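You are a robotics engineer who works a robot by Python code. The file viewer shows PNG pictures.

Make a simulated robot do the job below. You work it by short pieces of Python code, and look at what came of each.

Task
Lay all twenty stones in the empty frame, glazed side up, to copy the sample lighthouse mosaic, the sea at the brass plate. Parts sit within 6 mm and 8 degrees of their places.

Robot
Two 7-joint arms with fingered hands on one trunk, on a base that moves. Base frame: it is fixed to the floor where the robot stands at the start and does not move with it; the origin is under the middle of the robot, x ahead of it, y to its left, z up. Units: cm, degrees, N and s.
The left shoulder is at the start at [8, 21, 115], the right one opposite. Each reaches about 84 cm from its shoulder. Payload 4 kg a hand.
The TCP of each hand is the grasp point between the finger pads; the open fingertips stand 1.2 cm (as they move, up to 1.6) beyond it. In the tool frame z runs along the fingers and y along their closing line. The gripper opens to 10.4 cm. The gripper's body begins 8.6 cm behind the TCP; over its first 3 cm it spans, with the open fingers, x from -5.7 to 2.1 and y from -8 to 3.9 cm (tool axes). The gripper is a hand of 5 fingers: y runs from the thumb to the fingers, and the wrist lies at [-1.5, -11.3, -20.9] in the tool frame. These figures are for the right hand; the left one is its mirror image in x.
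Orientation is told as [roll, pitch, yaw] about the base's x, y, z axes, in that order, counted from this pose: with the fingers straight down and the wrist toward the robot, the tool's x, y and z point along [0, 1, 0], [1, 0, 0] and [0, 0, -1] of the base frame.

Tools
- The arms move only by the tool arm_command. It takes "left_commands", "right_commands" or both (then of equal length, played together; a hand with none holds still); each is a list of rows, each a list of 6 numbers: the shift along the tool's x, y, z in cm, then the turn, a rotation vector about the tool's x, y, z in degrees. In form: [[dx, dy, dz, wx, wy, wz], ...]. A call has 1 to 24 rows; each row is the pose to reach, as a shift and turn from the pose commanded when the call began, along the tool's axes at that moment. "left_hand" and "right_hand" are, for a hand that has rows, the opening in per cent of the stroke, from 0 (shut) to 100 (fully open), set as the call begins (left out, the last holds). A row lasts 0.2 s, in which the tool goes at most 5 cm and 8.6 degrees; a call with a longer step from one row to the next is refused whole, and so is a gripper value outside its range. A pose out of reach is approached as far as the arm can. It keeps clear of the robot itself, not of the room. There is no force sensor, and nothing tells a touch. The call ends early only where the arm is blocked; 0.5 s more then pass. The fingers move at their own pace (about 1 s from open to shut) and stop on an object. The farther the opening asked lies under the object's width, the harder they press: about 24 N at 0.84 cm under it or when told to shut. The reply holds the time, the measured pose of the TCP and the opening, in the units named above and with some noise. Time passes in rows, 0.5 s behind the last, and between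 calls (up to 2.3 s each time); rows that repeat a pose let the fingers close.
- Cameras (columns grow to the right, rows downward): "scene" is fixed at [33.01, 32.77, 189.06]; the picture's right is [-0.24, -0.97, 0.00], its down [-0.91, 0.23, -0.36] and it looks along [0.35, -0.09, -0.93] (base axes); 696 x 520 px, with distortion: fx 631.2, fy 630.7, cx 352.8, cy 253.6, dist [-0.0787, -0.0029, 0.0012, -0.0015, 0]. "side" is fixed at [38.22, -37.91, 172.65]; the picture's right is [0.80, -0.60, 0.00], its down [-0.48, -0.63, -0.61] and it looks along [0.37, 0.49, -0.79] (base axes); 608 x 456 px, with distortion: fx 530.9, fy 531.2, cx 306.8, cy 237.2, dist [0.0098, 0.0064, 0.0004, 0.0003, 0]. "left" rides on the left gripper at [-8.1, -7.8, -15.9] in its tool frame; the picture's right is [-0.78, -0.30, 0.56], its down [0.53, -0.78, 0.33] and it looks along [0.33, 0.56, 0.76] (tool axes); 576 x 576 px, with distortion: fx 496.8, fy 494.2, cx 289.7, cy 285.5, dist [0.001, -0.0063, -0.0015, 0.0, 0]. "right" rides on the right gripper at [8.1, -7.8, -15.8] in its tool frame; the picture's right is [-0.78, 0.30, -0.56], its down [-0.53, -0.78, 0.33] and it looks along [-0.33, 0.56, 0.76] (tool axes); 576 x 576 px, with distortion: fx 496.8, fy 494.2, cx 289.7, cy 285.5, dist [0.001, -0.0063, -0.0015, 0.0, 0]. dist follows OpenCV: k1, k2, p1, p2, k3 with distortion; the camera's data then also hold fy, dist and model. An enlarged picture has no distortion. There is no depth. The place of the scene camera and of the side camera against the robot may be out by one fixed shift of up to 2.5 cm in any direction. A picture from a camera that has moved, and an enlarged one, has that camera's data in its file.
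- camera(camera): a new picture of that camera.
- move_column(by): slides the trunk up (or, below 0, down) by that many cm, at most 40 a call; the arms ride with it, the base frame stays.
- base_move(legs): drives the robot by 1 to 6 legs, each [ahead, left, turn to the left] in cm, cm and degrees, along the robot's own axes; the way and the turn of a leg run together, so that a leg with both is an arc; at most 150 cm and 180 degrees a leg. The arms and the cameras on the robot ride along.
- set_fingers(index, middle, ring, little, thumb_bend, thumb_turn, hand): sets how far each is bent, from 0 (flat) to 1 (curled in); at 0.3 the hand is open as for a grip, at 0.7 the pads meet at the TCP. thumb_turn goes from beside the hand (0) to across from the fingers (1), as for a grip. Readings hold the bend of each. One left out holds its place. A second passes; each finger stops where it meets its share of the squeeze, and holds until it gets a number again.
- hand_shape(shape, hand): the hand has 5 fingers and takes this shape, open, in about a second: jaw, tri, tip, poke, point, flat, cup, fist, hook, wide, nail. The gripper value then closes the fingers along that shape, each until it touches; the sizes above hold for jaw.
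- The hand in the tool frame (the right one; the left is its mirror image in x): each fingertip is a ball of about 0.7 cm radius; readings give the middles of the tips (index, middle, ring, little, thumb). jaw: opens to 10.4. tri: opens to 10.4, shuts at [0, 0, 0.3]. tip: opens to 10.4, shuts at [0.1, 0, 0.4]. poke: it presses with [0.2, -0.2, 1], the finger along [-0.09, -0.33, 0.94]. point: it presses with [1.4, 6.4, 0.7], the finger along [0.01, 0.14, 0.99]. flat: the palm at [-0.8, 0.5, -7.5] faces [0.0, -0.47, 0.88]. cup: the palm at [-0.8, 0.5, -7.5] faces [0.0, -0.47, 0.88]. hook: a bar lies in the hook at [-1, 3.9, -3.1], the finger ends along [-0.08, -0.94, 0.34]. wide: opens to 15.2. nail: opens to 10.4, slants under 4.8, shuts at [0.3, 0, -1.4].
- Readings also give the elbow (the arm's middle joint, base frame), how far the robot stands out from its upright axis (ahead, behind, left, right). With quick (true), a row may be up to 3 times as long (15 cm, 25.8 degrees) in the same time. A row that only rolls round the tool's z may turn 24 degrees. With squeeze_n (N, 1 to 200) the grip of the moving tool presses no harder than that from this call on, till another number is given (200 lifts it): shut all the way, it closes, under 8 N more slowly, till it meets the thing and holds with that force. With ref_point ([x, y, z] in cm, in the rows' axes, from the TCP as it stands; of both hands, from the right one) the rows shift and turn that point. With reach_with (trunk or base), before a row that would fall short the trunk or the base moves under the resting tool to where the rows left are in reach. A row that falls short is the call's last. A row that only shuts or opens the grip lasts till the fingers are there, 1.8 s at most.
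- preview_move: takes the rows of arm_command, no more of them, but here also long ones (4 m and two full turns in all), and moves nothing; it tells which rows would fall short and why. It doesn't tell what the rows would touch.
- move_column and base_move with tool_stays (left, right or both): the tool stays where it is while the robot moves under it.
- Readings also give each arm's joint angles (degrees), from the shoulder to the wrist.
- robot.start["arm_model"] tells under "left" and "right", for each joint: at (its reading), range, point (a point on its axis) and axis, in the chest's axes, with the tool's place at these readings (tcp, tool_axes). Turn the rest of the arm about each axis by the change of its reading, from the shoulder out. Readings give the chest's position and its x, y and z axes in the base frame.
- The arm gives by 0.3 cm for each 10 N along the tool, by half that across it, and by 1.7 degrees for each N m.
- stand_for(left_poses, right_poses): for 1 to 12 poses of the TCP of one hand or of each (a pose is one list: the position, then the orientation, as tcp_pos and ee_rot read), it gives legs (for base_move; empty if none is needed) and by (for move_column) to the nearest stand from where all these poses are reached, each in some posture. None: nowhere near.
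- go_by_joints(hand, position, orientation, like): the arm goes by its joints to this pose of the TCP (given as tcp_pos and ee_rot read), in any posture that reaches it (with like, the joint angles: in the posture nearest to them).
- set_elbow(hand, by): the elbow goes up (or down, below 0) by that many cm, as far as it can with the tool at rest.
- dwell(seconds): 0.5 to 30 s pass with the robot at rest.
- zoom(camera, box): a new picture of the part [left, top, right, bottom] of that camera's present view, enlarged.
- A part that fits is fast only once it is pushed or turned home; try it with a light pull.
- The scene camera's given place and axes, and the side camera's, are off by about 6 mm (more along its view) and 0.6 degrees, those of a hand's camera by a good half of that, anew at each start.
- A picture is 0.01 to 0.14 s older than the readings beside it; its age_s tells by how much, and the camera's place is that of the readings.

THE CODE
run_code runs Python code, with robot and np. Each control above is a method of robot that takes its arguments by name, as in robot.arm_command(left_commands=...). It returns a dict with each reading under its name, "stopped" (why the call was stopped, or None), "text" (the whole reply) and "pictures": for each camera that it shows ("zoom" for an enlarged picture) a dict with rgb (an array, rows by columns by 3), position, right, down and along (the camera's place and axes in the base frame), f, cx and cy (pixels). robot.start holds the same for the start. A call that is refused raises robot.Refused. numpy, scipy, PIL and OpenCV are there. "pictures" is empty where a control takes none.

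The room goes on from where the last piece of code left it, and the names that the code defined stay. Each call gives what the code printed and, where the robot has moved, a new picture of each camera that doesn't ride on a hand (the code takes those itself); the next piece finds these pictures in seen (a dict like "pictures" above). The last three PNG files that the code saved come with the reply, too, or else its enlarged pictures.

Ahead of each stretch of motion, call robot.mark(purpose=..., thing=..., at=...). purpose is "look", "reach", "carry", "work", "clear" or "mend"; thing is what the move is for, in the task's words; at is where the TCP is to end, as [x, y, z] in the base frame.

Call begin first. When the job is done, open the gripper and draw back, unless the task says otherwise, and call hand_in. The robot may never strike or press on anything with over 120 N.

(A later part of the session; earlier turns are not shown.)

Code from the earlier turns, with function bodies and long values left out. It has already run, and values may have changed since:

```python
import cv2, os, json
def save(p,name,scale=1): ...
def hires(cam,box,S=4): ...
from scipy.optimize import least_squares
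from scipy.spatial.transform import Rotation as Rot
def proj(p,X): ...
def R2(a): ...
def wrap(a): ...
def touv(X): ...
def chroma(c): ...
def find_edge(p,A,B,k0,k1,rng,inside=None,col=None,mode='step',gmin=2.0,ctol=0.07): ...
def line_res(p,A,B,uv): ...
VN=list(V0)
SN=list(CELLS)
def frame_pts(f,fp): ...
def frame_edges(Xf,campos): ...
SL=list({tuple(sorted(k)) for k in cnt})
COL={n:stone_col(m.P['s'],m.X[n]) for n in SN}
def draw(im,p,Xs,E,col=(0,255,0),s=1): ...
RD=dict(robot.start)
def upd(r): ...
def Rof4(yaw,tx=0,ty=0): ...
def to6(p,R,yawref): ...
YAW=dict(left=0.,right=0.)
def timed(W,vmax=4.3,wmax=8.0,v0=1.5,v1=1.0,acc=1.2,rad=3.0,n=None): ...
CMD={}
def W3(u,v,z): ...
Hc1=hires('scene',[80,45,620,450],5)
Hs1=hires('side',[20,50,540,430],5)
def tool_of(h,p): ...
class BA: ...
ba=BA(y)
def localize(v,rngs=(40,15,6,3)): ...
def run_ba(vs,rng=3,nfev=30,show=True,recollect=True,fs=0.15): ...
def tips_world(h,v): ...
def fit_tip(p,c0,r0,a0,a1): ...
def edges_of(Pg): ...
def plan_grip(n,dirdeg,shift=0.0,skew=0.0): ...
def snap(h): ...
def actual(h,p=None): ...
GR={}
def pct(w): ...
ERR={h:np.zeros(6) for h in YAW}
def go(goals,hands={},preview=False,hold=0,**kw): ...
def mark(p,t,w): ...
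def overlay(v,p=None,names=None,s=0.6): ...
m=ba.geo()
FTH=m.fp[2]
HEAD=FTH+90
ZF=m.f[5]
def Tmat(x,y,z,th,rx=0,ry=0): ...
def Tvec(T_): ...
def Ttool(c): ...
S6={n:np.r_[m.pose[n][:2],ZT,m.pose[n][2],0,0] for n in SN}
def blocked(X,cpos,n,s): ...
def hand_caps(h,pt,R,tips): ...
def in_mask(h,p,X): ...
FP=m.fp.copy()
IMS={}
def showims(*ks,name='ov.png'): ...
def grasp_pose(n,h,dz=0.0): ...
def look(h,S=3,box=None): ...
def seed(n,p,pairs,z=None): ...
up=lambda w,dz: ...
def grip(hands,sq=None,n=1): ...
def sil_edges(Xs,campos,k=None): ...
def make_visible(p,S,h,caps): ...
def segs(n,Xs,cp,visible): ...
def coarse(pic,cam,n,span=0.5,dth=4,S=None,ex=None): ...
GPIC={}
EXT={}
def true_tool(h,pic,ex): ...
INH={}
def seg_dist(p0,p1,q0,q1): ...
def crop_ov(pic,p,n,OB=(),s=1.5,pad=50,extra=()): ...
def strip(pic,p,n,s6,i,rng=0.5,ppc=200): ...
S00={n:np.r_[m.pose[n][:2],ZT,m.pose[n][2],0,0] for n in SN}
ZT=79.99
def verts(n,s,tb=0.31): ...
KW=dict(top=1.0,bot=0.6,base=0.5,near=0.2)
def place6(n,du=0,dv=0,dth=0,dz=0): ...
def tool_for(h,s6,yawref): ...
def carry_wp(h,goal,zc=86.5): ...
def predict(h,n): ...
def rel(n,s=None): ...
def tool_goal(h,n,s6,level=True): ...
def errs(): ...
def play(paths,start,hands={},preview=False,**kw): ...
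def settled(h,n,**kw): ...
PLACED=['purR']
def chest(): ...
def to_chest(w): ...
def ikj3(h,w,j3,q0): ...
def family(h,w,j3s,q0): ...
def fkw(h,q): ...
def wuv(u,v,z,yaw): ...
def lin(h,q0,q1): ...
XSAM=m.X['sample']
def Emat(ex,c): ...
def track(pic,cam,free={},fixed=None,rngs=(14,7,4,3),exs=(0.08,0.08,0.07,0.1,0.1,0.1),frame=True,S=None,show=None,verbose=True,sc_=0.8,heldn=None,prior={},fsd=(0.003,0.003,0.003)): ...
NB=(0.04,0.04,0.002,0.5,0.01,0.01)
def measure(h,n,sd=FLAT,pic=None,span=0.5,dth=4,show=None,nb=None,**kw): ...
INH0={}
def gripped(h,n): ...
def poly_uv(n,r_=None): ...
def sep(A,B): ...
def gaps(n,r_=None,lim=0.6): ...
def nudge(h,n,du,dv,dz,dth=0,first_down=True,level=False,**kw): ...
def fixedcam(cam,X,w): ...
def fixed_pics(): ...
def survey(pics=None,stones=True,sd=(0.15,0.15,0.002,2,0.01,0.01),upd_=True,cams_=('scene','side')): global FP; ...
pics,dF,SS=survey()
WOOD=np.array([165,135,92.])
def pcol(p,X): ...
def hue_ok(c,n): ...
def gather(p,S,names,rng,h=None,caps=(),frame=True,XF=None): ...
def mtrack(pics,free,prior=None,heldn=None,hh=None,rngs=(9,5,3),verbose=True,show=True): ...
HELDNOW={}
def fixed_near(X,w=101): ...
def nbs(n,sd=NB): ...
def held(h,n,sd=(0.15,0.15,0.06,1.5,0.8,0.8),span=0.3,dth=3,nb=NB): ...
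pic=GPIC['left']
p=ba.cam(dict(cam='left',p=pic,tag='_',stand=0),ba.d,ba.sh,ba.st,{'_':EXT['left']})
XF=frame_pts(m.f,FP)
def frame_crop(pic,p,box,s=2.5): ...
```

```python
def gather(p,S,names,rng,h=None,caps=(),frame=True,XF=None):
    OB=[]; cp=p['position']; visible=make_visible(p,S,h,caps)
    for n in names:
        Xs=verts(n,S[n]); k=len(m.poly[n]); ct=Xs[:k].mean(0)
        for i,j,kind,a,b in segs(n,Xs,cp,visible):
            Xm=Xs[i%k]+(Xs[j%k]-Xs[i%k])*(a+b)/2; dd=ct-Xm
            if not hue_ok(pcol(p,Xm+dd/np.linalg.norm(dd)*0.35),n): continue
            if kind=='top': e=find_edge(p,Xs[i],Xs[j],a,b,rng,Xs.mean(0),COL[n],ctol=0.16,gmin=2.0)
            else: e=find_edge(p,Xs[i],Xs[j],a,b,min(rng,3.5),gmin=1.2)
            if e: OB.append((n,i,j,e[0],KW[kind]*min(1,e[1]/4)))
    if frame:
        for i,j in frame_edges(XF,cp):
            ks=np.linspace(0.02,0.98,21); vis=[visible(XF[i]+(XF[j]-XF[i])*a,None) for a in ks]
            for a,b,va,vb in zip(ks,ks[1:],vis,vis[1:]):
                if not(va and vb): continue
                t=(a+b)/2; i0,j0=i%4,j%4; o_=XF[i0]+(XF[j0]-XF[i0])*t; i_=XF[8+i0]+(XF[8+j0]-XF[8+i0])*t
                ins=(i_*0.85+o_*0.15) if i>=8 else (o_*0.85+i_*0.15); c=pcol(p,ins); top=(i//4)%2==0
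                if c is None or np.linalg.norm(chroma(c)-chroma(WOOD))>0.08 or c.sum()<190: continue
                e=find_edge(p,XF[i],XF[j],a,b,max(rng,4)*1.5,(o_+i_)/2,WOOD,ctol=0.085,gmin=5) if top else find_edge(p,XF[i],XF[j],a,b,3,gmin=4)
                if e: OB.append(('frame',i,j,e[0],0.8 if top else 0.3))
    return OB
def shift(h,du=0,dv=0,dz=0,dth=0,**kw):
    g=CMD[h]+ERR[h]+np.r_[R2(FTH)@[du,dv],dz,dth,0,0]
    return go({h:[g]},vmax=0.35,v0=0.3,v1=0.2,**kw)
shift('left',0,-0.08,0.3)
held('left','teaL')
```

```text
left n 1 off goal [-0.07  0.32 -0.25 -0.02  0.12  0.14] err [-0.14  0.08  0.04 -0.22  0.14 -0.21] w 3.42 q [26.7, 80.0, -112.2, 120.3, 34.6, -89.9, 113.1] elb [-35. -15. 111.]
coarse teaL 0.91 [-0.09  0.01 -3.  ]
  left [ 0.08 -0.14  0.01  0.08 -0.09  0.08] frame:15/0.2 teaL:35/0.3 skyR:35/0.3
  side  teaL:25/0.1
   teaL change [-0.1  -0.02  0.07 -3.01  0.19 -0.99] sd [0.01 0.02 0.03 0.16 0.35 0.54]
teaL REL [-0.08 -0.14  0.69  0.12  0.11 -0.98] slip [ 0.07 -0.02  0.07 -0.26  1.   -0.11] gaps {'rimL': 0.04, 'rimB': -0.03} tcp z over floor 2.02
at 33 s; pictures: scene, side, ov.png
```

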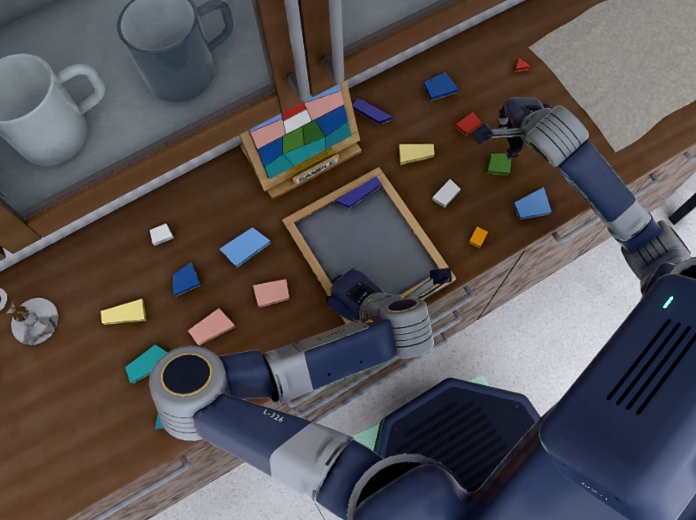

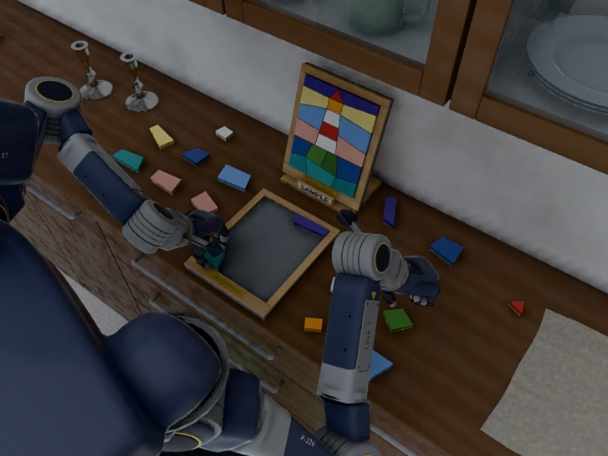

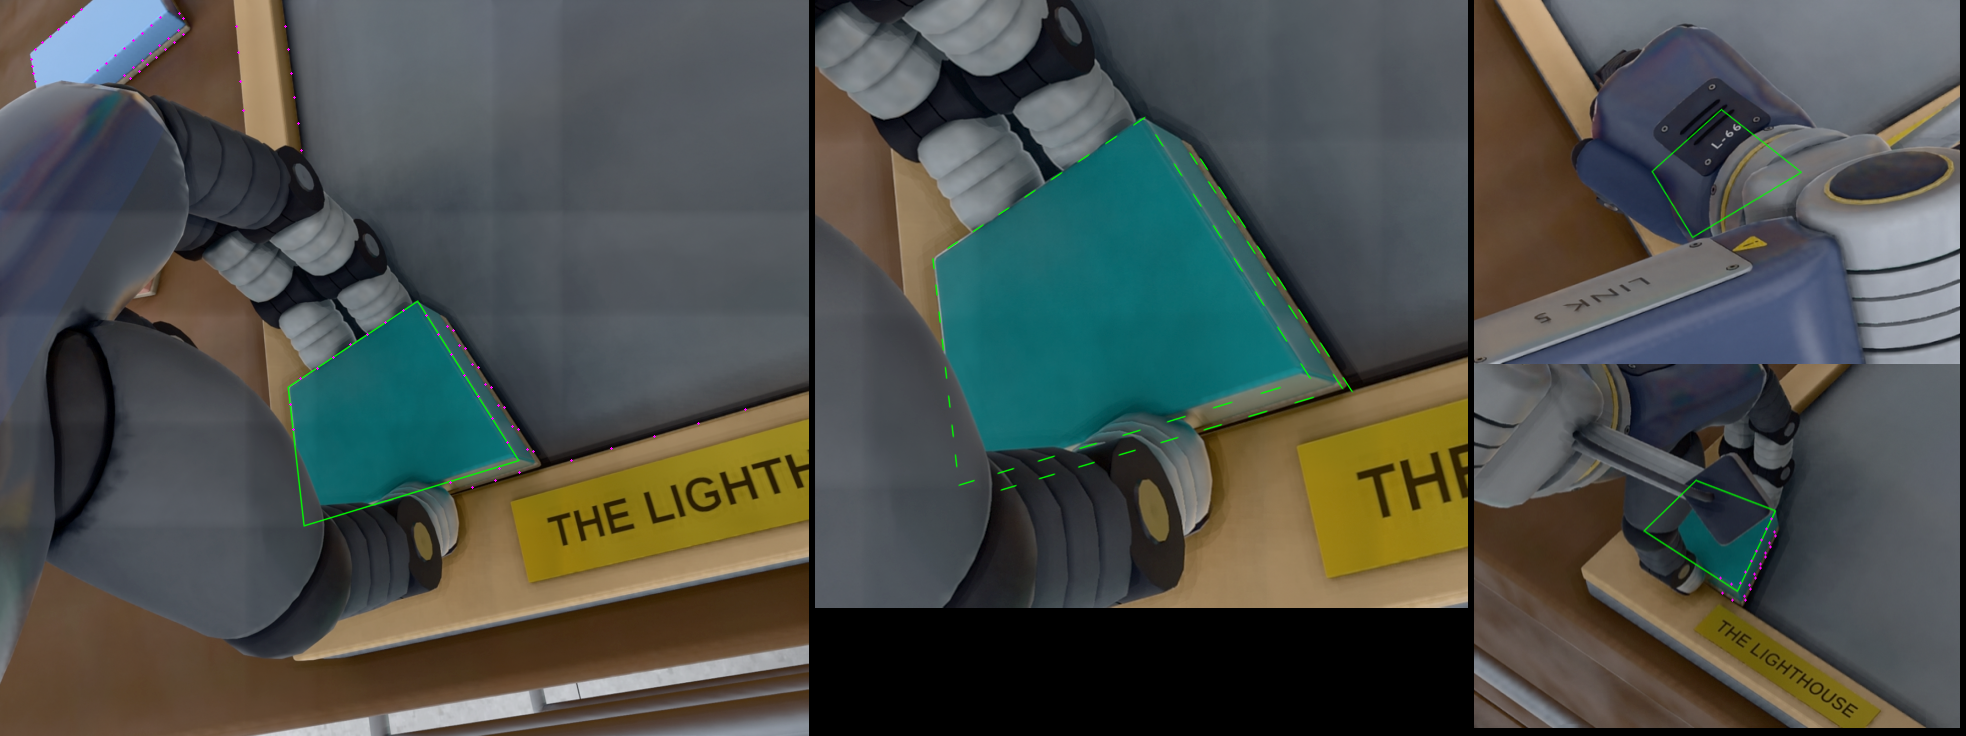

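```python
shift('left',0.03,0.09,-0.03)
held('left','teaL')
def settled(h,n,nb=(0.08,0.08,0.002,1,0.01,0.01)):
    S6[n][2]=ZF; S6[n][4:]=0; a=S6[n].copy()
    pics={h:look(h)}; pics.update(fixed_near(a[:3])); S6[n]=coarse(pics[h],h,n,0.4,3.8)
    PC=mtrack(pics,{n:(0.3,0.3,0.004,3,0.03,0.03),**nbs(n,nb)},prior={n:a},hh=h)
    if n not in PLACED: PLACED.append(n)
    print(n,'SETTLED',rel(n).round(2),'gaps',gaps(n))
    IMS[h+'c']=crop_ov(pics[h],PC[h],n,s=0.9,pad=130,extra=list(nbs(n))); IMS['fx']=np.vstack([cv2.resize(IMS[c],(486,364)) for c in('scene','side')]); showims(h,h+'c','fx',name='ov2.png')
def release(h,n,extra=0.9):
    mark('clear',NAME[n],CMD[h]); grip({h:pct(GR[n]['w']+extra)}); settled(h,n)
NAME=dict(teaL='teal corner stone',teaM='big teal stone',teaR='right teal stone',bluL='left dark blue stone',bluR='right dark blue stone',grnL='light green stone',grnD='dark green stone',pnkL='left pink stone',pnkR='right pink stone',whiB='big white stone',whiS='small white stone',redQ='red tower stone',redT='red roof stone',skyL='left light blue stone',skyR='right light blue stone',oran='orange lantern stone',yelL='left yellow stone',yelR='right yellow stone',purL='left purple stone',purR='right purple stone')
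if min(gaps('teaL').values())>0.0: release('left','teaL')
```

```text
left n 1 off goal [-0.05 -0.02  0.02 -0.01 -0.04  0.04] err [-0.19  0.05  0.06 -0.23  0.09 -0.16] w 3.4 q [26.7, 80.0, -112.2, 120.1, 34.6, -89.9, 113.0] elb [-35. -15. 111.]
coarse teaL 0.94 [-0.02  0.05 -0.75]
  left [ 0.07 -0.14  0.01  0.09 -0.09  0.07] frame:15/0.2 teaL:35/0.1 skyR:35/0.4
  side  teaL:25/0.1
   teaL change [-0.04  0.02  0.05 -0.77 -0.04 -0.17] sd [0.01 0.02 0.03 0.17 0.33 0.52]
teaL REL [-0.08 -0.13  0.67 -0.67 -0.06 -0.18] slip [ 0.04 -0.06  0.05 -1.03  0.15 -0.09] gaps {'rimL': 0.02, 'rimB': -0.05} tcp z over floor 2.02
at 34 s; pictures: scene, side, ov.png
```

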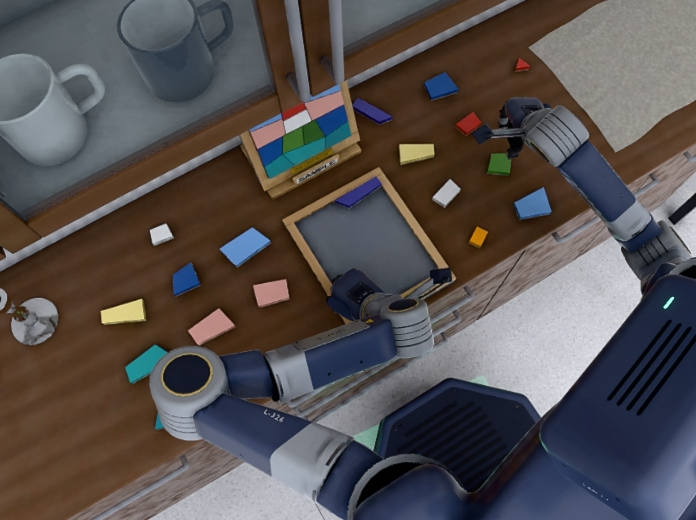

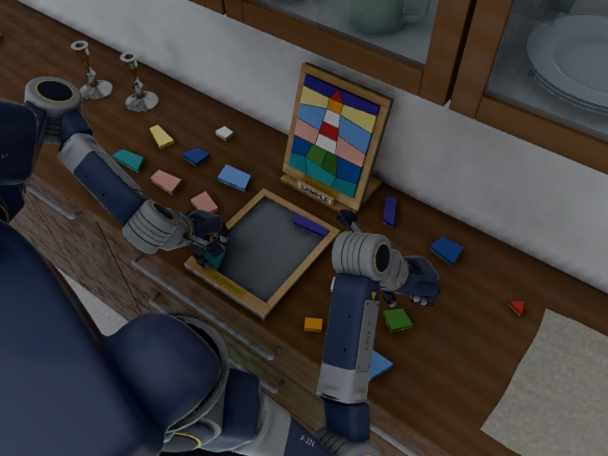

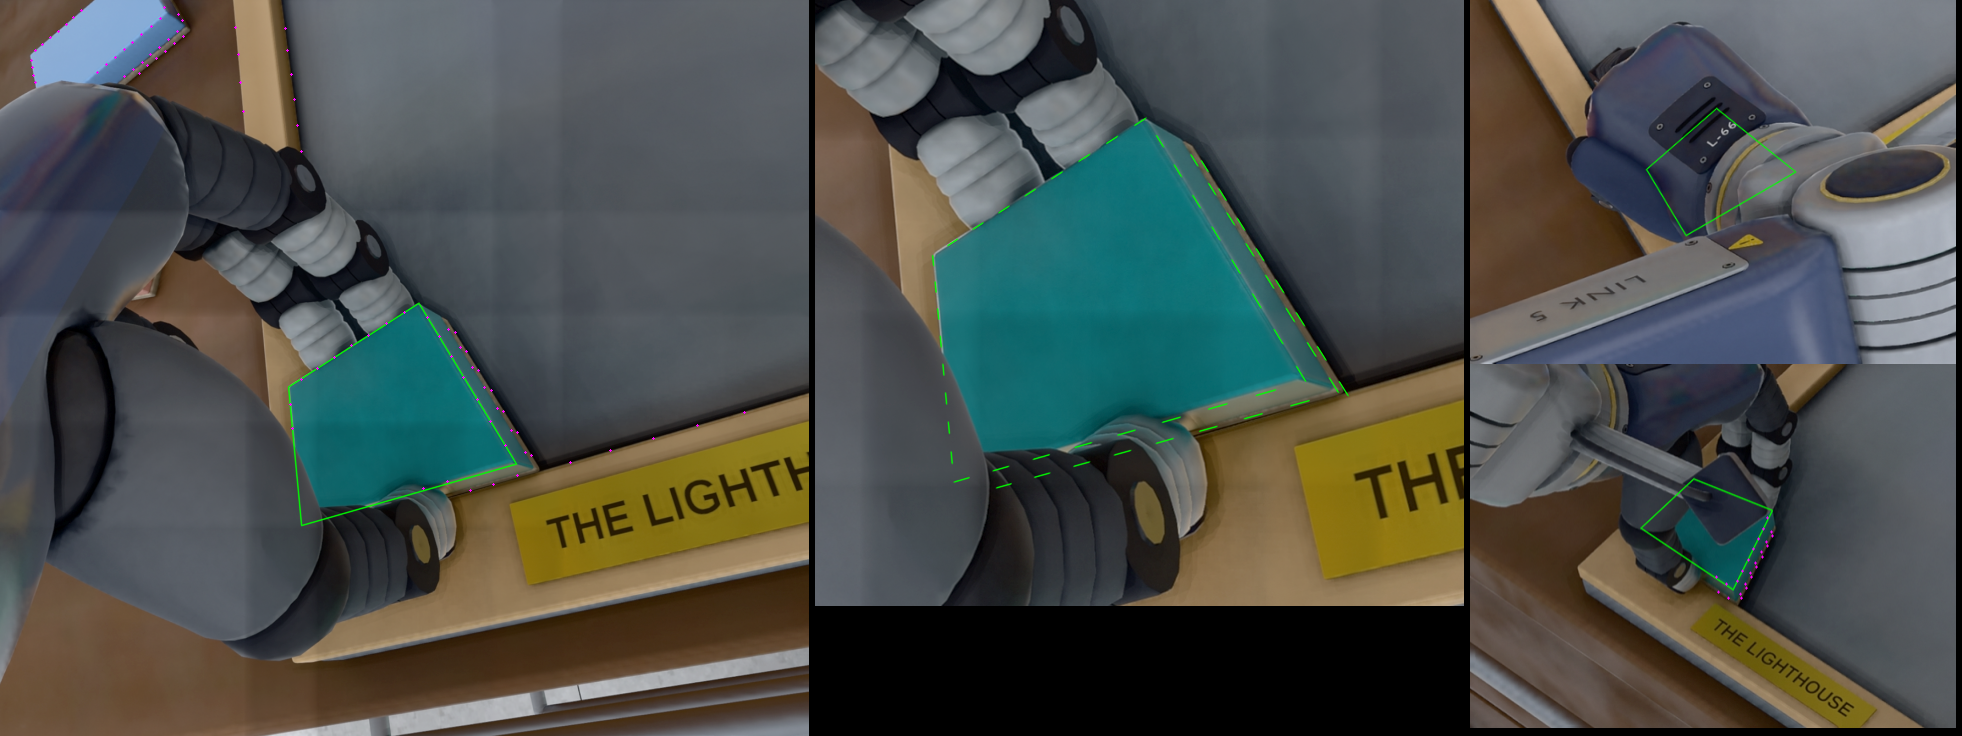

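```python
shift('left',0.0,0.05,0.15)
held('left','teaL')
if min(gaps('teaL').values())>0.03: release('left','teaL')
```

```text
left n 1 off goal [ 0.2  -0.11  0.05  0.1  -0.13 -0.09] err [ 0.01 -0.06  0.11 -0.14 -0.04 -0.25] w 3.4 q [26.6, 80.1, -111.9, 120.0, 34.9, -90.0, 112.8] elb [-35. -15. 111.]
coarse teaL 0.94 [0.01 0.05 0.  ]
  left [-0.03 -0.07 -0.01  0.05 -0.    0.07] frame:16/0.3 teaL:36/0.2 skyR:34/0.3
  side  teaL:27/0.8
   teaL change [ 0.03  0.04 -0.02 -0.29 -0.3   0.06] sd [0.01 0.02 0.03 0.16 0.33 0.5 ]
teaL REL [-0.04  0.01  0.76 -0.87 -0.37 -0.02] slip [ 0.   -0.02 -0.02 -1.31 -0.14 -0.27] gaps {'rimL': 0.05, 'rimB': 0.09} tcp z over floor 2.18
left w 4.78 tips [[-0.97, 3.05, 0.4], [0.9, 3.09, 0.38], [0.02, -3.18, 0.29]] moved [-0.01  0.    0.01 -0.02 -0.03 -0.01]
coarse teaL 0.97 [ 0.09 -0.05  0.7 ]
  left [-0.04 -0.04 -0.03  0.06 -0.    0.  ] frame:16/0.1 teaL:33/0.1 skyR:35/0.3
  side  teaL:25/0.1
   teaL change [ 0.05 -0.07  0.    0.7  -0.    0.  ] sd [0.01 0.01 0.   0.17 0.03 0.03]
teaL SETTLED [ 0.04  0.04  0.   -0.17 -0.    0.  ] gaps {'rimL': 0.15, 'rimB': 0.14}
at 36 s; pictures: scene, side, ov.png, ov2.png
```

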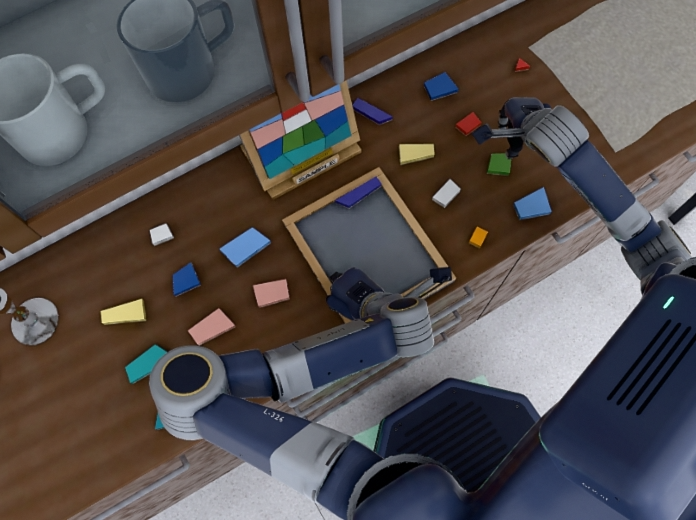

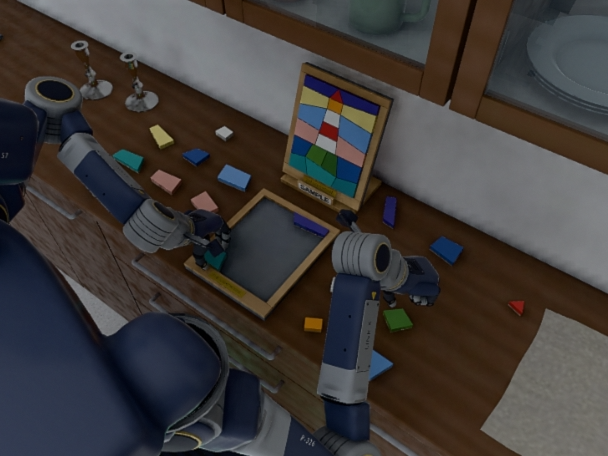

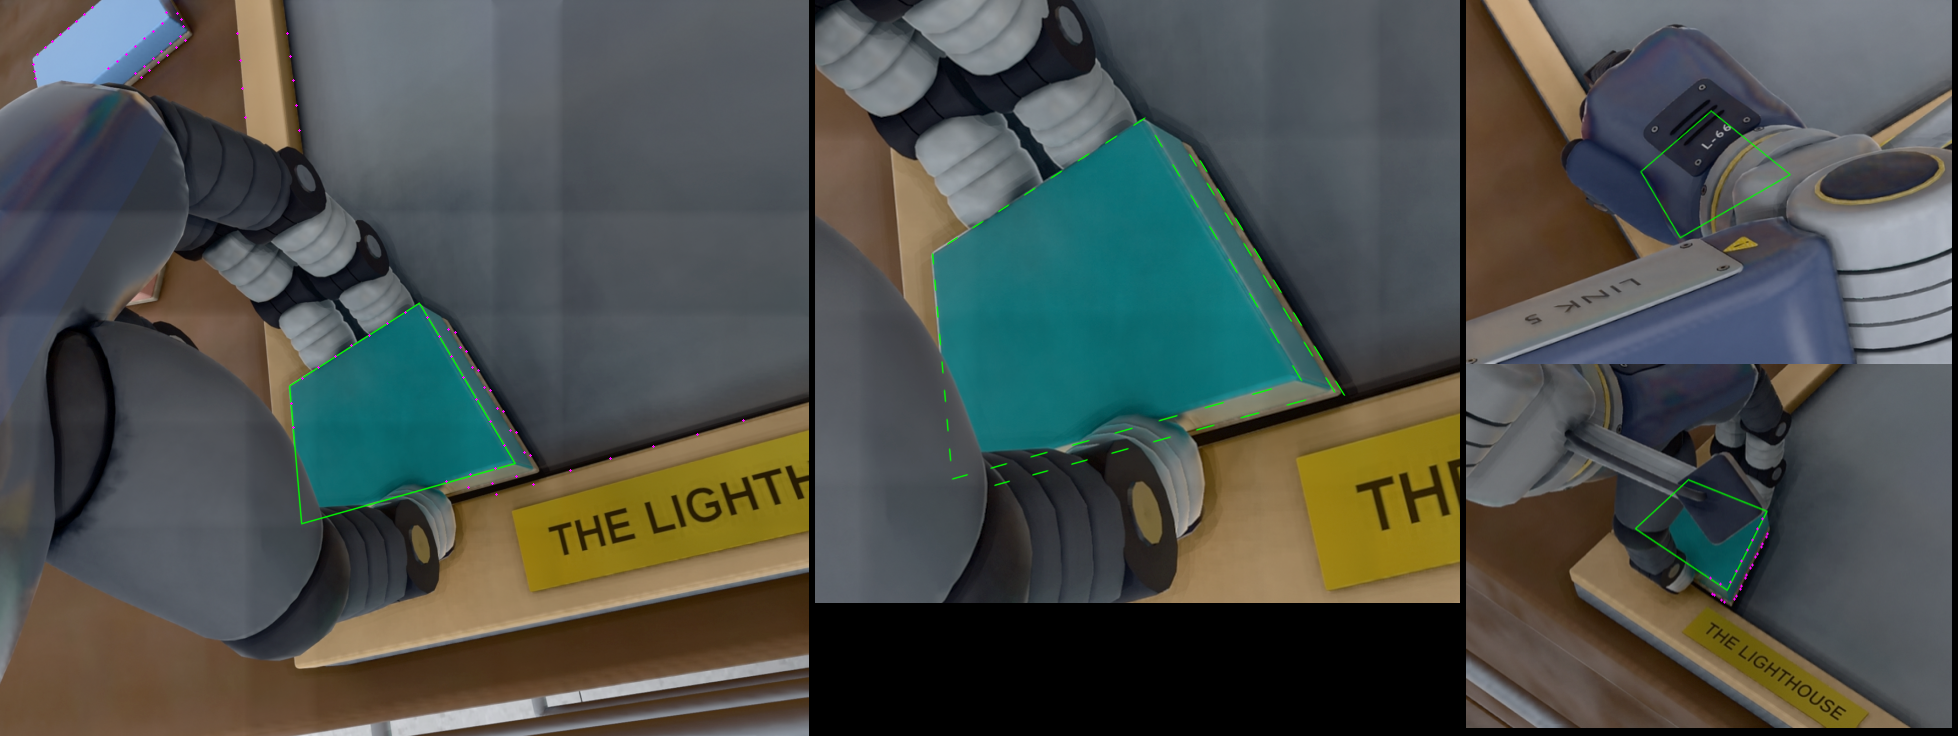

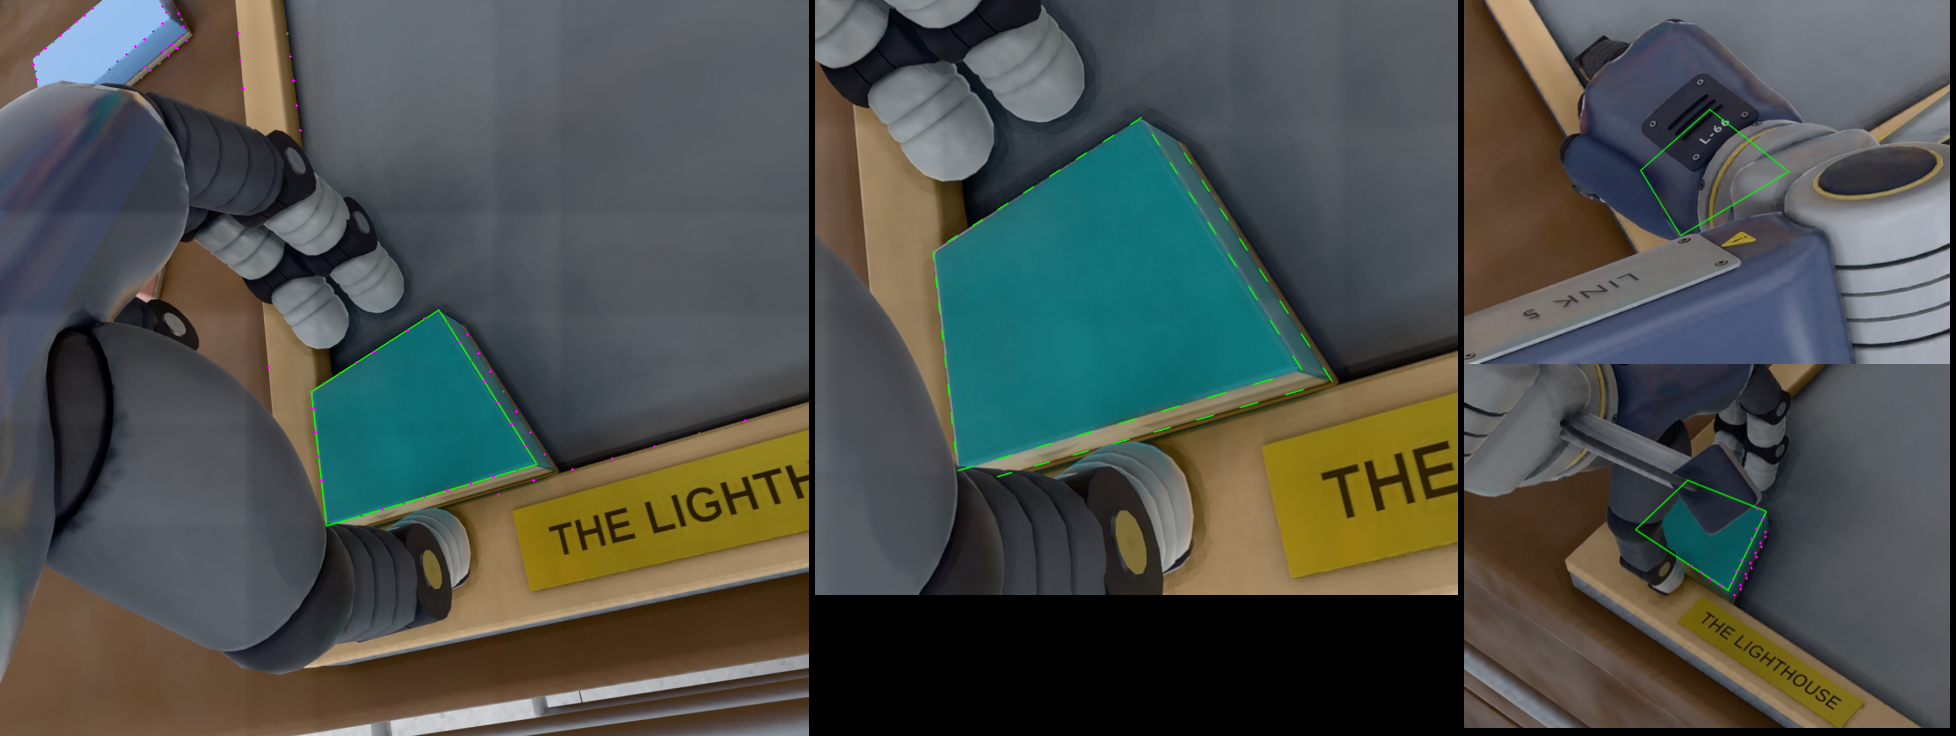

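```python
ZG=1.68
def true6(h): T_=true_tool(h,GPIC[h],EXT[h]); return to6(T_[:3,3],T_[:3,:3],YAW[h])
def sync_err(h): ERR[h]=true6(h)-CMD[h]
def go(goals,hands={},preview=False,hold=0,**kw):
    tk={k:kw.pop(k) for k in list(kw) if k in('vmax','wmax','v0','v1','acc','rad')}
    st={h:CMD[h].copy() for h in goals}
    Ws={h:[st[h]]+[np.array(w,float)-ERR[h] for w in goals[h]] for h in goals}
    n=max(len(timed(W,**tk)) for W in Ws.values()); sync=kw.pop('sync',True)
    paths={h:timed(W,n=n if sync else None,**tk) for h,W in Ws.items()}
    if hold: paths={h:np.vstack([p]+[p[-1:]]*hold) for h,p in paths.items()}
    if preview:
        t=play(paths,st,preview=True); return '\n'.join(l for l in t.split('\n') if 'fingertips at the last' not in l)
    r=play(paths,st,hands,**kw)
    for h in goals: print(h,'rows',n,'off',(actual(h)-goals[h][-1]).round(2),'q',[round(a) for a in RD[h+'_joint angles']],'elb',touv([RD[h+'_elbow']])[0].round(0),'t',RD['t'])
    return r
def grip(hands,sq=None,n=1):
    args={}
    for h,v in hands.items(): args[h+'_commands']=[[0,0,0,0,0,0]]*n; args[h+'_hand']=float(v)
    if sq: args['squeeze_n']=sq
    return upd(robot.arm_command(**args))
def panel(h,n,PC,pics,name):
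    IMS[h+'c']=crop_ov(pics[h],PC[h],n,s=0.9,pad=130,extra=list(nbs(n))); k=[h,h+'c']
    if 'side' in pics: IMS['fx']=np.vstack([cv2.resize(IMS[c],(486,364)) for c in('scene','side')]); k.append('fx')
    Hm=max(IMS[a].shape[0] for a in k); im=np.hstack([cv2.copyMakeBorder(IMS[a],0,Hm-IMS[a].shape[0],0,6,0) for a in k]); save(cv2.resize(im,None,fx=0.75,fy=0.75,interpolation=cv2.INTER_AREA),name)
def loose(h,n,fx=False,name='p1.png',span=0.35):
    a=S6[n].copy(); pics={h:look(h)}
    if fx: pics.update(fixed_near(a[:3]))
    S6[n]=coarse(pics[h],h,n,span,2.3); PC=mtrack(pics,{n:(0.1,0.1,0.002,1.5,0.01,0.01)},prior={n:a},hh=h); sync_err(h)
    print(n,'tcp over counter %.2f'%(true6(h)[2]-ZT),'hand off grasp',(true6(h)-grasp_pose(n,h)).round(2)); 
    if name: panel(h,n,PC,pics,name)
_coarse=coarse
SCORE={}
def coarse(pic,cam,n,span=0.5,dth=4,S=None,ex=None):
    import io,contextlib
    b=io.StringIO()
    with contextlib.redirect_stdout(b): s=_coarse(pic,cam,n,span,dth,S,ex)
    t=b.getvalue().strip(); SCORE[n]=float(t.split()[2]) if 'little' not in t else 0; print(' ',t); return s
def approach_wp(h,n,zc=86.5):
    c=CMD[h]+ERR[h]; g=grasp_pose(n,h,2.4); a=c.copy(); a[2]=max(zc,c[2]); b=g.copy(); b[2]=zc
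    return ([a] if a[2]-c[2]>0.3 else [])+[b,g]
def opening(n): return pct(GR[n]['w']+1.5)
def gripped(h,n,name='p2.png'):
    t=np.array(RD[h+'_fingertips']); dy=((t[0,1]+t[1,1])/2+t[4,1])/2; a=actual(h)
    a0=S6[n].copy(); a0[:2]+=R2(a[3])@[-0.18,0]; S6[n]=a0.copy()
    pics={h:look(h)}; pics.update(fixed_near(a0[:3])); S6[n]=coarse(pics[h],h,n,0.42,3.8)
    PC=mtrack(pics,{n:(0.3,0.3,0.015,3,0.4,0.4)},prior={n:a0},hh=h); sync_err(h)
    INH[h]=np.linalg.inv(true_tool(h,pics[h],EXT[h]))@Tmat(*S6[n]); INH0[h]=INH[h].copy(); HELDNOW[h]=n
    print(n,'IN HAND',INH[h][:3,3].round(2),'tips',t[[0,1,4]].tolist(),'span-w %.2f'%((t[0,1]+t[1,1])/2-t[4,1]-GR[n]['w'])); panel(h,n,PC,pics,name)
def pick(h,n):
    g=grasp_pose(n,h); mark('reach',NAME[n],g)
    go({h:[g]},vmax=1.2,v0=1.2,v1=0.5); loose(h,n,name=None); g=grasp_pose(n,h); e=true6(h)-g
    if abs(e[2])>0.09 or np.linalg.norm(e[:2])>0.25: go({h:[g]},hands={h:0},hold=3,squeeze_n=8)
    else: grip({h:0},sq=8)
    gripped(h,n)
def held(h,n,sd=(0.15,0.15,0.06,1.5,0.8,0.8),span=0.3,dth=3,nb=NB,name='p3.png'):
    Tt=Ttool(actual(h)); a=Tvec(Tt@INH[h]); a0=Tvec(Tt@INH0[h]); a[[2,4,5]]=a0[[2,4,5]]; S6[n]=a.copy()
    pics={h:look(h)}; pics.update(fixed_near(a[:3])); S6[n]=coarse(pics[h],h,n,span,dth)
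    PC=mtrack(pics,{n:sd,**nbs(n,nb)},prior={n:a},heldn=n,hh=h); INH[h]=np.linalg.inv(true_tool(h,pics[h],EXT[h]))@Tmat(*S6[n]); sync_err(h)
    print(n,'REL',rel(n).round(2),'slip',Tvec(np.linalg.inv(INH0[h])@INH[h]).round(2),'gaps',gaps(n),'tcp over floor %.2f'%(true6(h)[2]-ZF)); panel(h,n,PC,pics,name)
def settled(h,n,nb=(0.08,0.08,0.002,1,0.01,0.01),name='p4.png'):
    S6[n][2]=ZF; S6[n][4:]=0; a=S6[n].copy(); HELDNOW.pop(h,None)
    pics={h:look(h)}; pics.update(fixed_near(a[:3])); S6[n]=coarse(pics[h],h,n,0.4,3.8)
    PC=mtrack(pics,{n:(0.3,0.3,0.004,3,0.03,0.03),**nbs(n,nb)},prior={n:a},hh=h); sync_err(h)
    if n not in PLACED: PLACED.append(n)
    print(n,'SETTLED',rel(n).round(2),'gaps',gaps(n)); panel(h,n,PC,pics,name)
def tool_goal(h,n,s6,level=False):
    s=np.array(s6,float)
    if not level: s[4:]=S6[n][4:]
    T_=Tmat(*s)@np.linalg.inv(Tmat(*S6[n]))@Ttool(CMD[h]+ERR[h]); return to6(T_[:3,3],T_[:3,:3],YAW[h])
def nudge(h,n,du,dv,dz,dth=0,level=False,**kw):
    r0=rel(n); g=tool_goal(h,n,place6(n,du,dv,dth,dz),level=level); wp=[g]; mark('carry',NAME[n],g)
    if r0[2]-dz>0.1:
        a=CMD[h]+ERR[h]; mid=a+(g-a)*kw.pop('frac',0.25); mid[2]=g[2]; wp=[mid,g]
    return go({h:wp},vmax=0.35,v0=0.35,v1=0.2,rad=0.1,**kw)
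sync_err('left')
GR['teaM']=plan_grip('teaM',180); GR['teaM']['pickyaw']=0
wp=approach_wp('left','teaM'); print(wp[-1][3]-HEAD,go(dict(left=wp),preview=True))
mark('reach',NAME['teaM'],wp[-1]); go(dict(left=wp),hands=dict(left=opening('teaM')),rad=2)
loose('left','teaM')
```

```text
8.368016484689178 every row is in reach
left rows 13 off [-0.02  0.09 -0.08  0.34  0.    0.06] q [77, 97, -119, 89, 76, -27, 33] elb [-49. -36. 120.] t 38.9
  coarse teaM 0.98 [ 0.   -0.07 -0.05]
  left [-0.03 -0.01  0.06 -0.02 -0.02 -0.  ] teaM:44/0.3 yelR:68/0.2
   teaM change [-0.04 -0.03 -0.    0.09  0.    0.  ] sd [0.02 0.02 0.   0.13 0.01 0.01]
teaM tcp over counter 4.06 hand off grasp [-0.01  0.1   2.38  0.24 -0.01  0.04]
at 39 s; pictures: scene, side, p1.png
```

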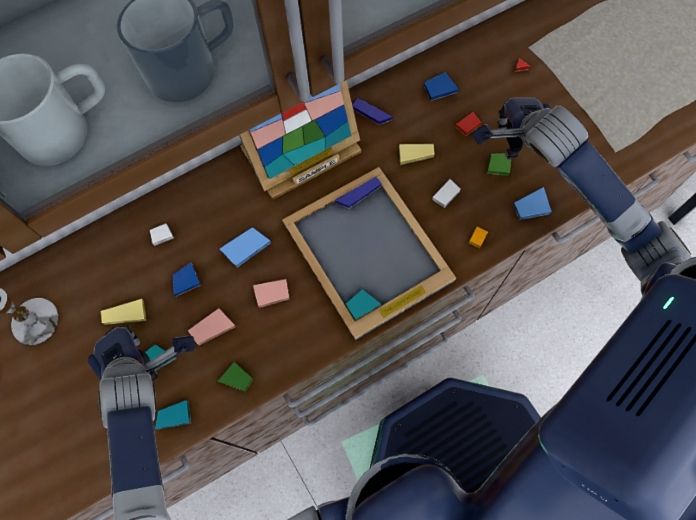

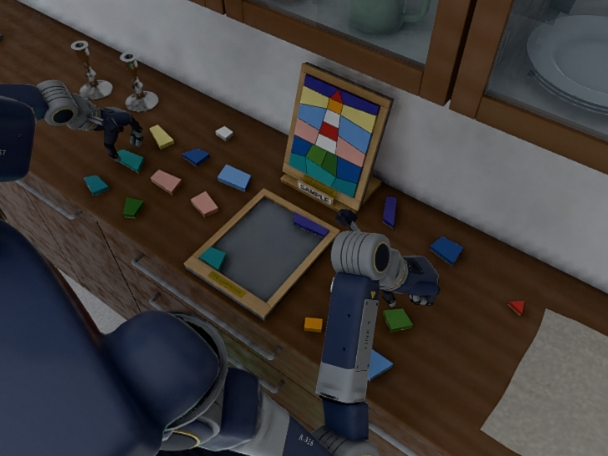

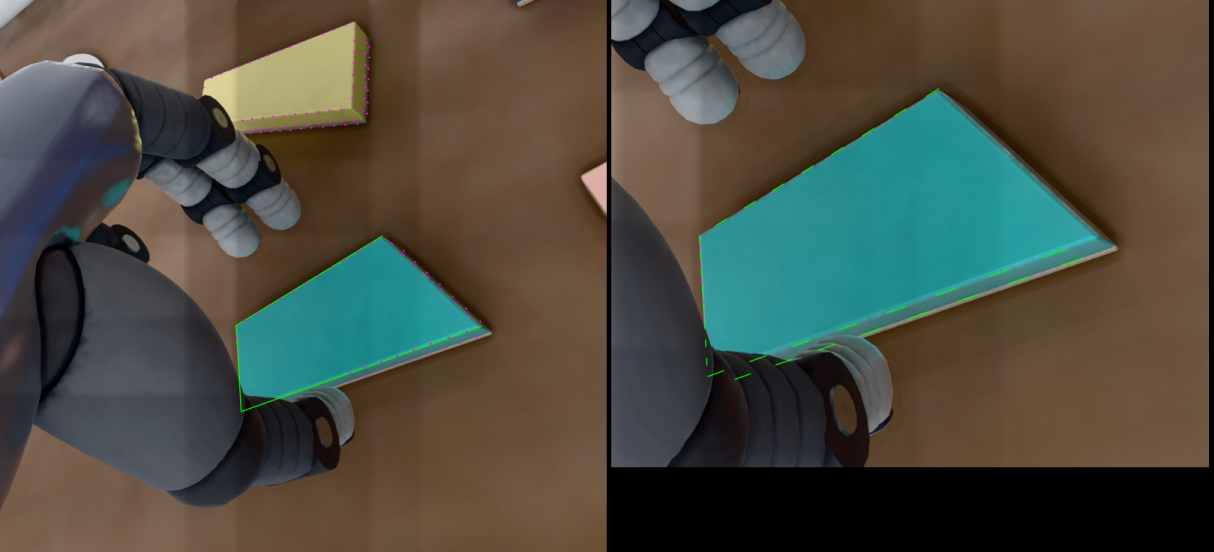

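```python
pick('left','teaM')
gp=tool_for('left',place6('teaM',0.3,0.3,0,0.58),HEAD-180); print(gp.round(2))
print(go(dict(left=carry_wp('left',gp)),preview=True))
```

```text
left rows 3 off [ 0.01  0.01  0.11 -0.22  0.18  0.04] q [76, 93, -120, 87, 72, -26, 34] elb [-49. -36. 118.] t 39.9
  coarse teaM 0.97 [ 0.07  0.11 -0.05]
  left [-0.07 -0.05  0.03 -0.03  0.06  0.05] teaM:46/0.2 yelR:60/0.4 pnkR:1/2.0
   teaM change [-0.03  0.09 -0.   -0.05 -0.    0.  ] sd [0.01 0.02 0.   0.13 0.01 0.01]
teaM tcp over counter 1.81 hand off grasp [-0.05 -0.13  0.13 -0.13  0.24  0.04]
left rows 1 off [ 0.13  0.02  0.03 -0.14  0.19  0.12] q [76, 93, -120, 87, 72, -26, 34] elb [-49. -35. 118.] t 41.1
  coarse teaM 0.95 [ 0.31 -0.07 -0.05]
  left [-0.1   0.02 -0.04  0.01  0.1  -0.01] teaM:36/0.1 yelR:63/0.6 pnkR:1/0.1
  scene  teaM:9/0.1
  side  teaM:52/0.5
   teaM change [ 0.16 -0.04 -0.01  0.09  0.01  0.09] sd [0.01 0.01 0.01 0.13 0.2  0.3 ]
teaM IN HAND [-0.15 -0.17  1.67] tips [[-0.89, 2.22, 0.43], [0.94, 2.19, 0.45], [0.02, -2.5, 0.29]] span-w 1.21
[  64.24   18.9    83.42 -163.22    0.19    0.13]
left hand would fall short: row 13, 14 (row 13: the arm would meet the robot's body; short by 0.8 cm and 80.0 degrees; another posture of the arm reaches the last pose; with reach_with the robot looks for a place from which the rows are in reach)
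at 41 s; pictures: scene, side, p2.png
```

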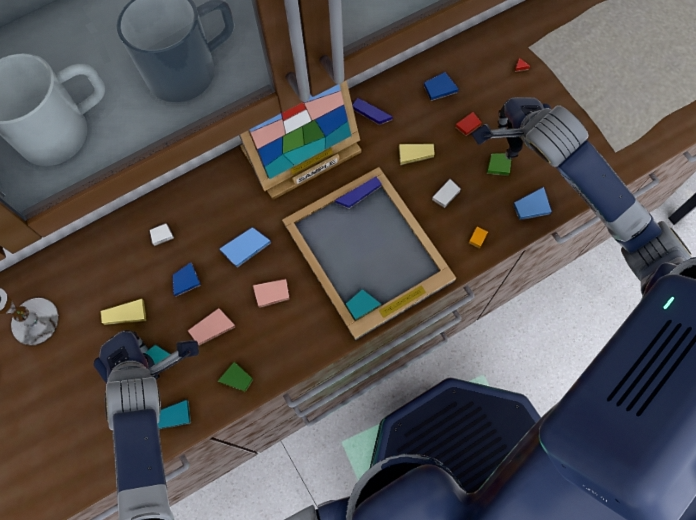

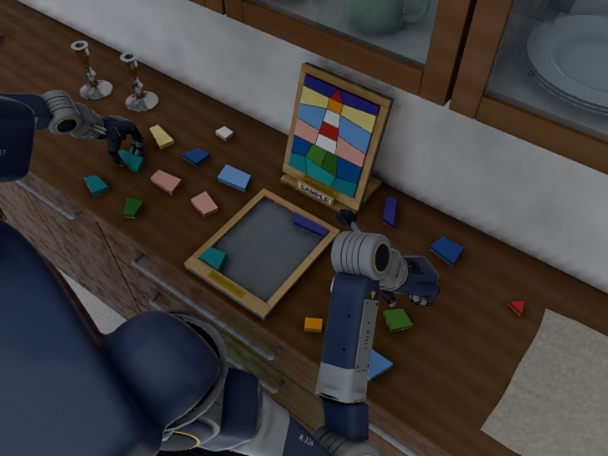

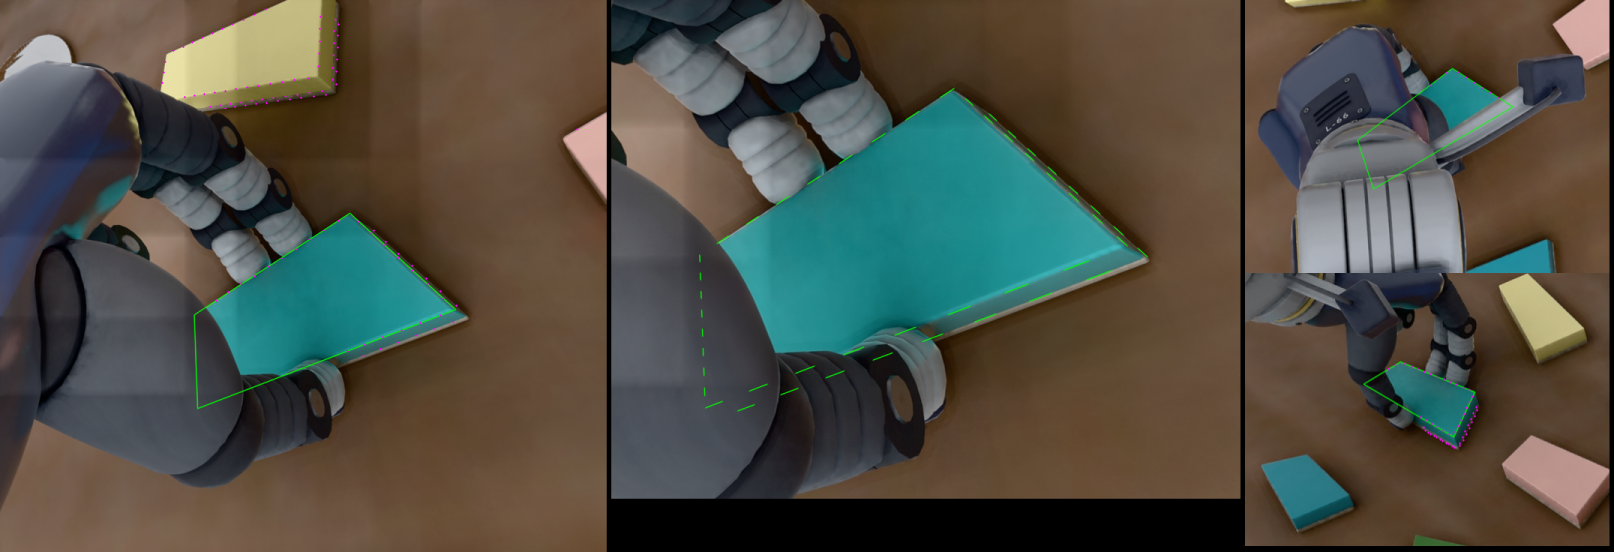

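```python
def rows_from(c0,path):
    R0=Rof4(*c0[3:]); out=[]
    for w in path:
        rv=np.degrees(Rot.from_matrix(R0.T@Rof4(*w[3:])).as_rotvec()); want=-(w[3]-c0[3]); a=np.linalg.norm(rv)
        if abs(want)>150 and rv[2]*want<0: rv=-rv/a*(360-a)
        out.append(np.r_[R0.T@(w[:3]-c0[:3]),rv].round(4).tolist())
    return out
for dy in(0,15,30):
    g=gp.copy(); g[3]+=dy; print(dy,go(dict(left=carry_wp('left',g)),preview=True))
g=gp.copy(); g[3]+=360; print('+',go(dict(left=carry_wp('left',g)),preview=True))
q_now=np.array(RD['left_joint angles'])
def follow(h,wp,q=None,j3=None):
    q=np.array(RD[h+'_joint angles']) if q is None else q; out=[]
    for w in timed([CMD[h]]+wp):
        q,e=ikj3(h,w,q[2] if j3 is None else j3,q); out.append(np.r_[q,e])
    return np.array(out)
print(follow('left',carry_wp('left',gp))[::3].round(0))
```

```text
0 every row is in reach
15 every row is in reach
30 every row is in reach
+ every row is in reach
[[  76.   95. -120.   87.   76.  -26.   33.    0.]
 [  76.  103. -120.   91.  105.  -23.   -1.    0.]
 [  74.  103. -120.   91.  131.  -28.  -42.    0.]
 [  69.  102. -120.   90.  144.  -38.  -68.    0.]
 [  60.  102. -120.   88.  148.  -48.  -84.    0.]
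 [  49.  101. -120.   85.  149.  -58.  -96.    0.]
 [  37.  101. -120.   80.  148.  -67. -106.    0.]
 [  23.  100. -120.   75.  146.  -76. -116.    0.]
 [   8.   98. -120.   68.  143.  -85. -126.    0.]
 [   1.   93. -120.   63.  138.  -88. -131.    0.]]
at 41 s; pictures: scene, side
```

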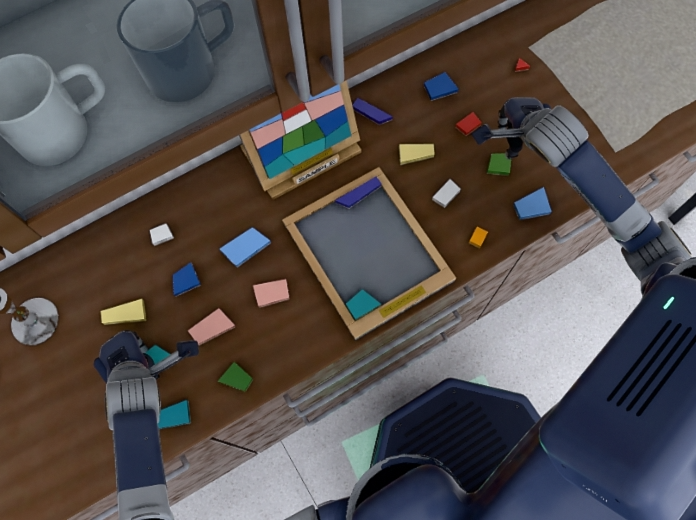

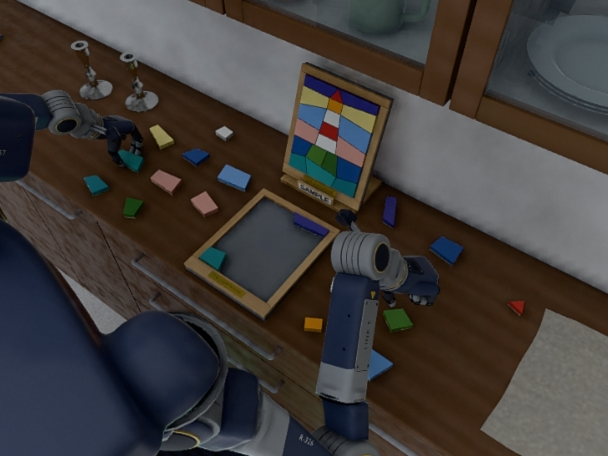

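```python
def carry(h,n,yaw,du=0.3,dv=0.3,dz=1.9,zc=86.6,preview=False,other={},hands={},via=[]):
    g=tool_for(h,place6(n,du,dv,0,dz),HEAD+yaw); c=CMD[h]+ERR[h]; dy=g[3]-c[3]
    a=c.copy(); a[2]=zc; a[3]+=np.clip(dy*0.1,-18,18); b=g.copy(); b[2]=max(zc,g[2]); b[3]-=np.clip(dy*0.03,-6,6)
    goals={h:[a]+via+[b,g],**other}; kw=dict(wmax=8.45,v0=1.6,v1=1.2,acc=1.6,rad=2.2)
    if len(timed([c]+goals[h],**kw)) in(25,26): kw.update(v0=3,v1=2.6,acc=3,wmax=8.52)
    if preview: return len(timed([c]+goals[h],**kw)),go(goals,preview=True,**kw)
    mark('carry',NAME[n],g); go(goals,hands=hands,**kw); held(h,n)
print(carry('left','teaM',-180,preview=True))
carry('left','teaM',-180)
```

```text
(23, 'every row is in reach')
left rows 23 off [-0.02  0.16 -0.18  0.08 -0.44 -0.27] q [6, 81, -97, 64, 116, -100, -122] elb [-25. -11. 111.] t 46.8
  coarse teaM 0.91 [-0.02 -0.02  0.  ]
  left [ 0.15 -0.03  0.01 -0.05 -0.11  0.06] frame:14/0.4 teaM:33/0.5 teaL:41/0.7
  scene  teaM:24/1.0
  side  teaM:12/0.4
   teaM change [-0.01  0.02  0.02  0.07  0.68 -0.55] sd [0.01 0.01 0.02 0.15 0.28 0.43]
teaM REL [ 0.21  0.47  1.75  0.21  0.76 -0.16] slip [-0.02 -0.01  0.02  0.07  0.73  0.49] gaps {'teaL': 0.4, 'rimB': 0.58} tcp over floor 3.40
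at 47 s; pictures: scene, side, p3.png
```

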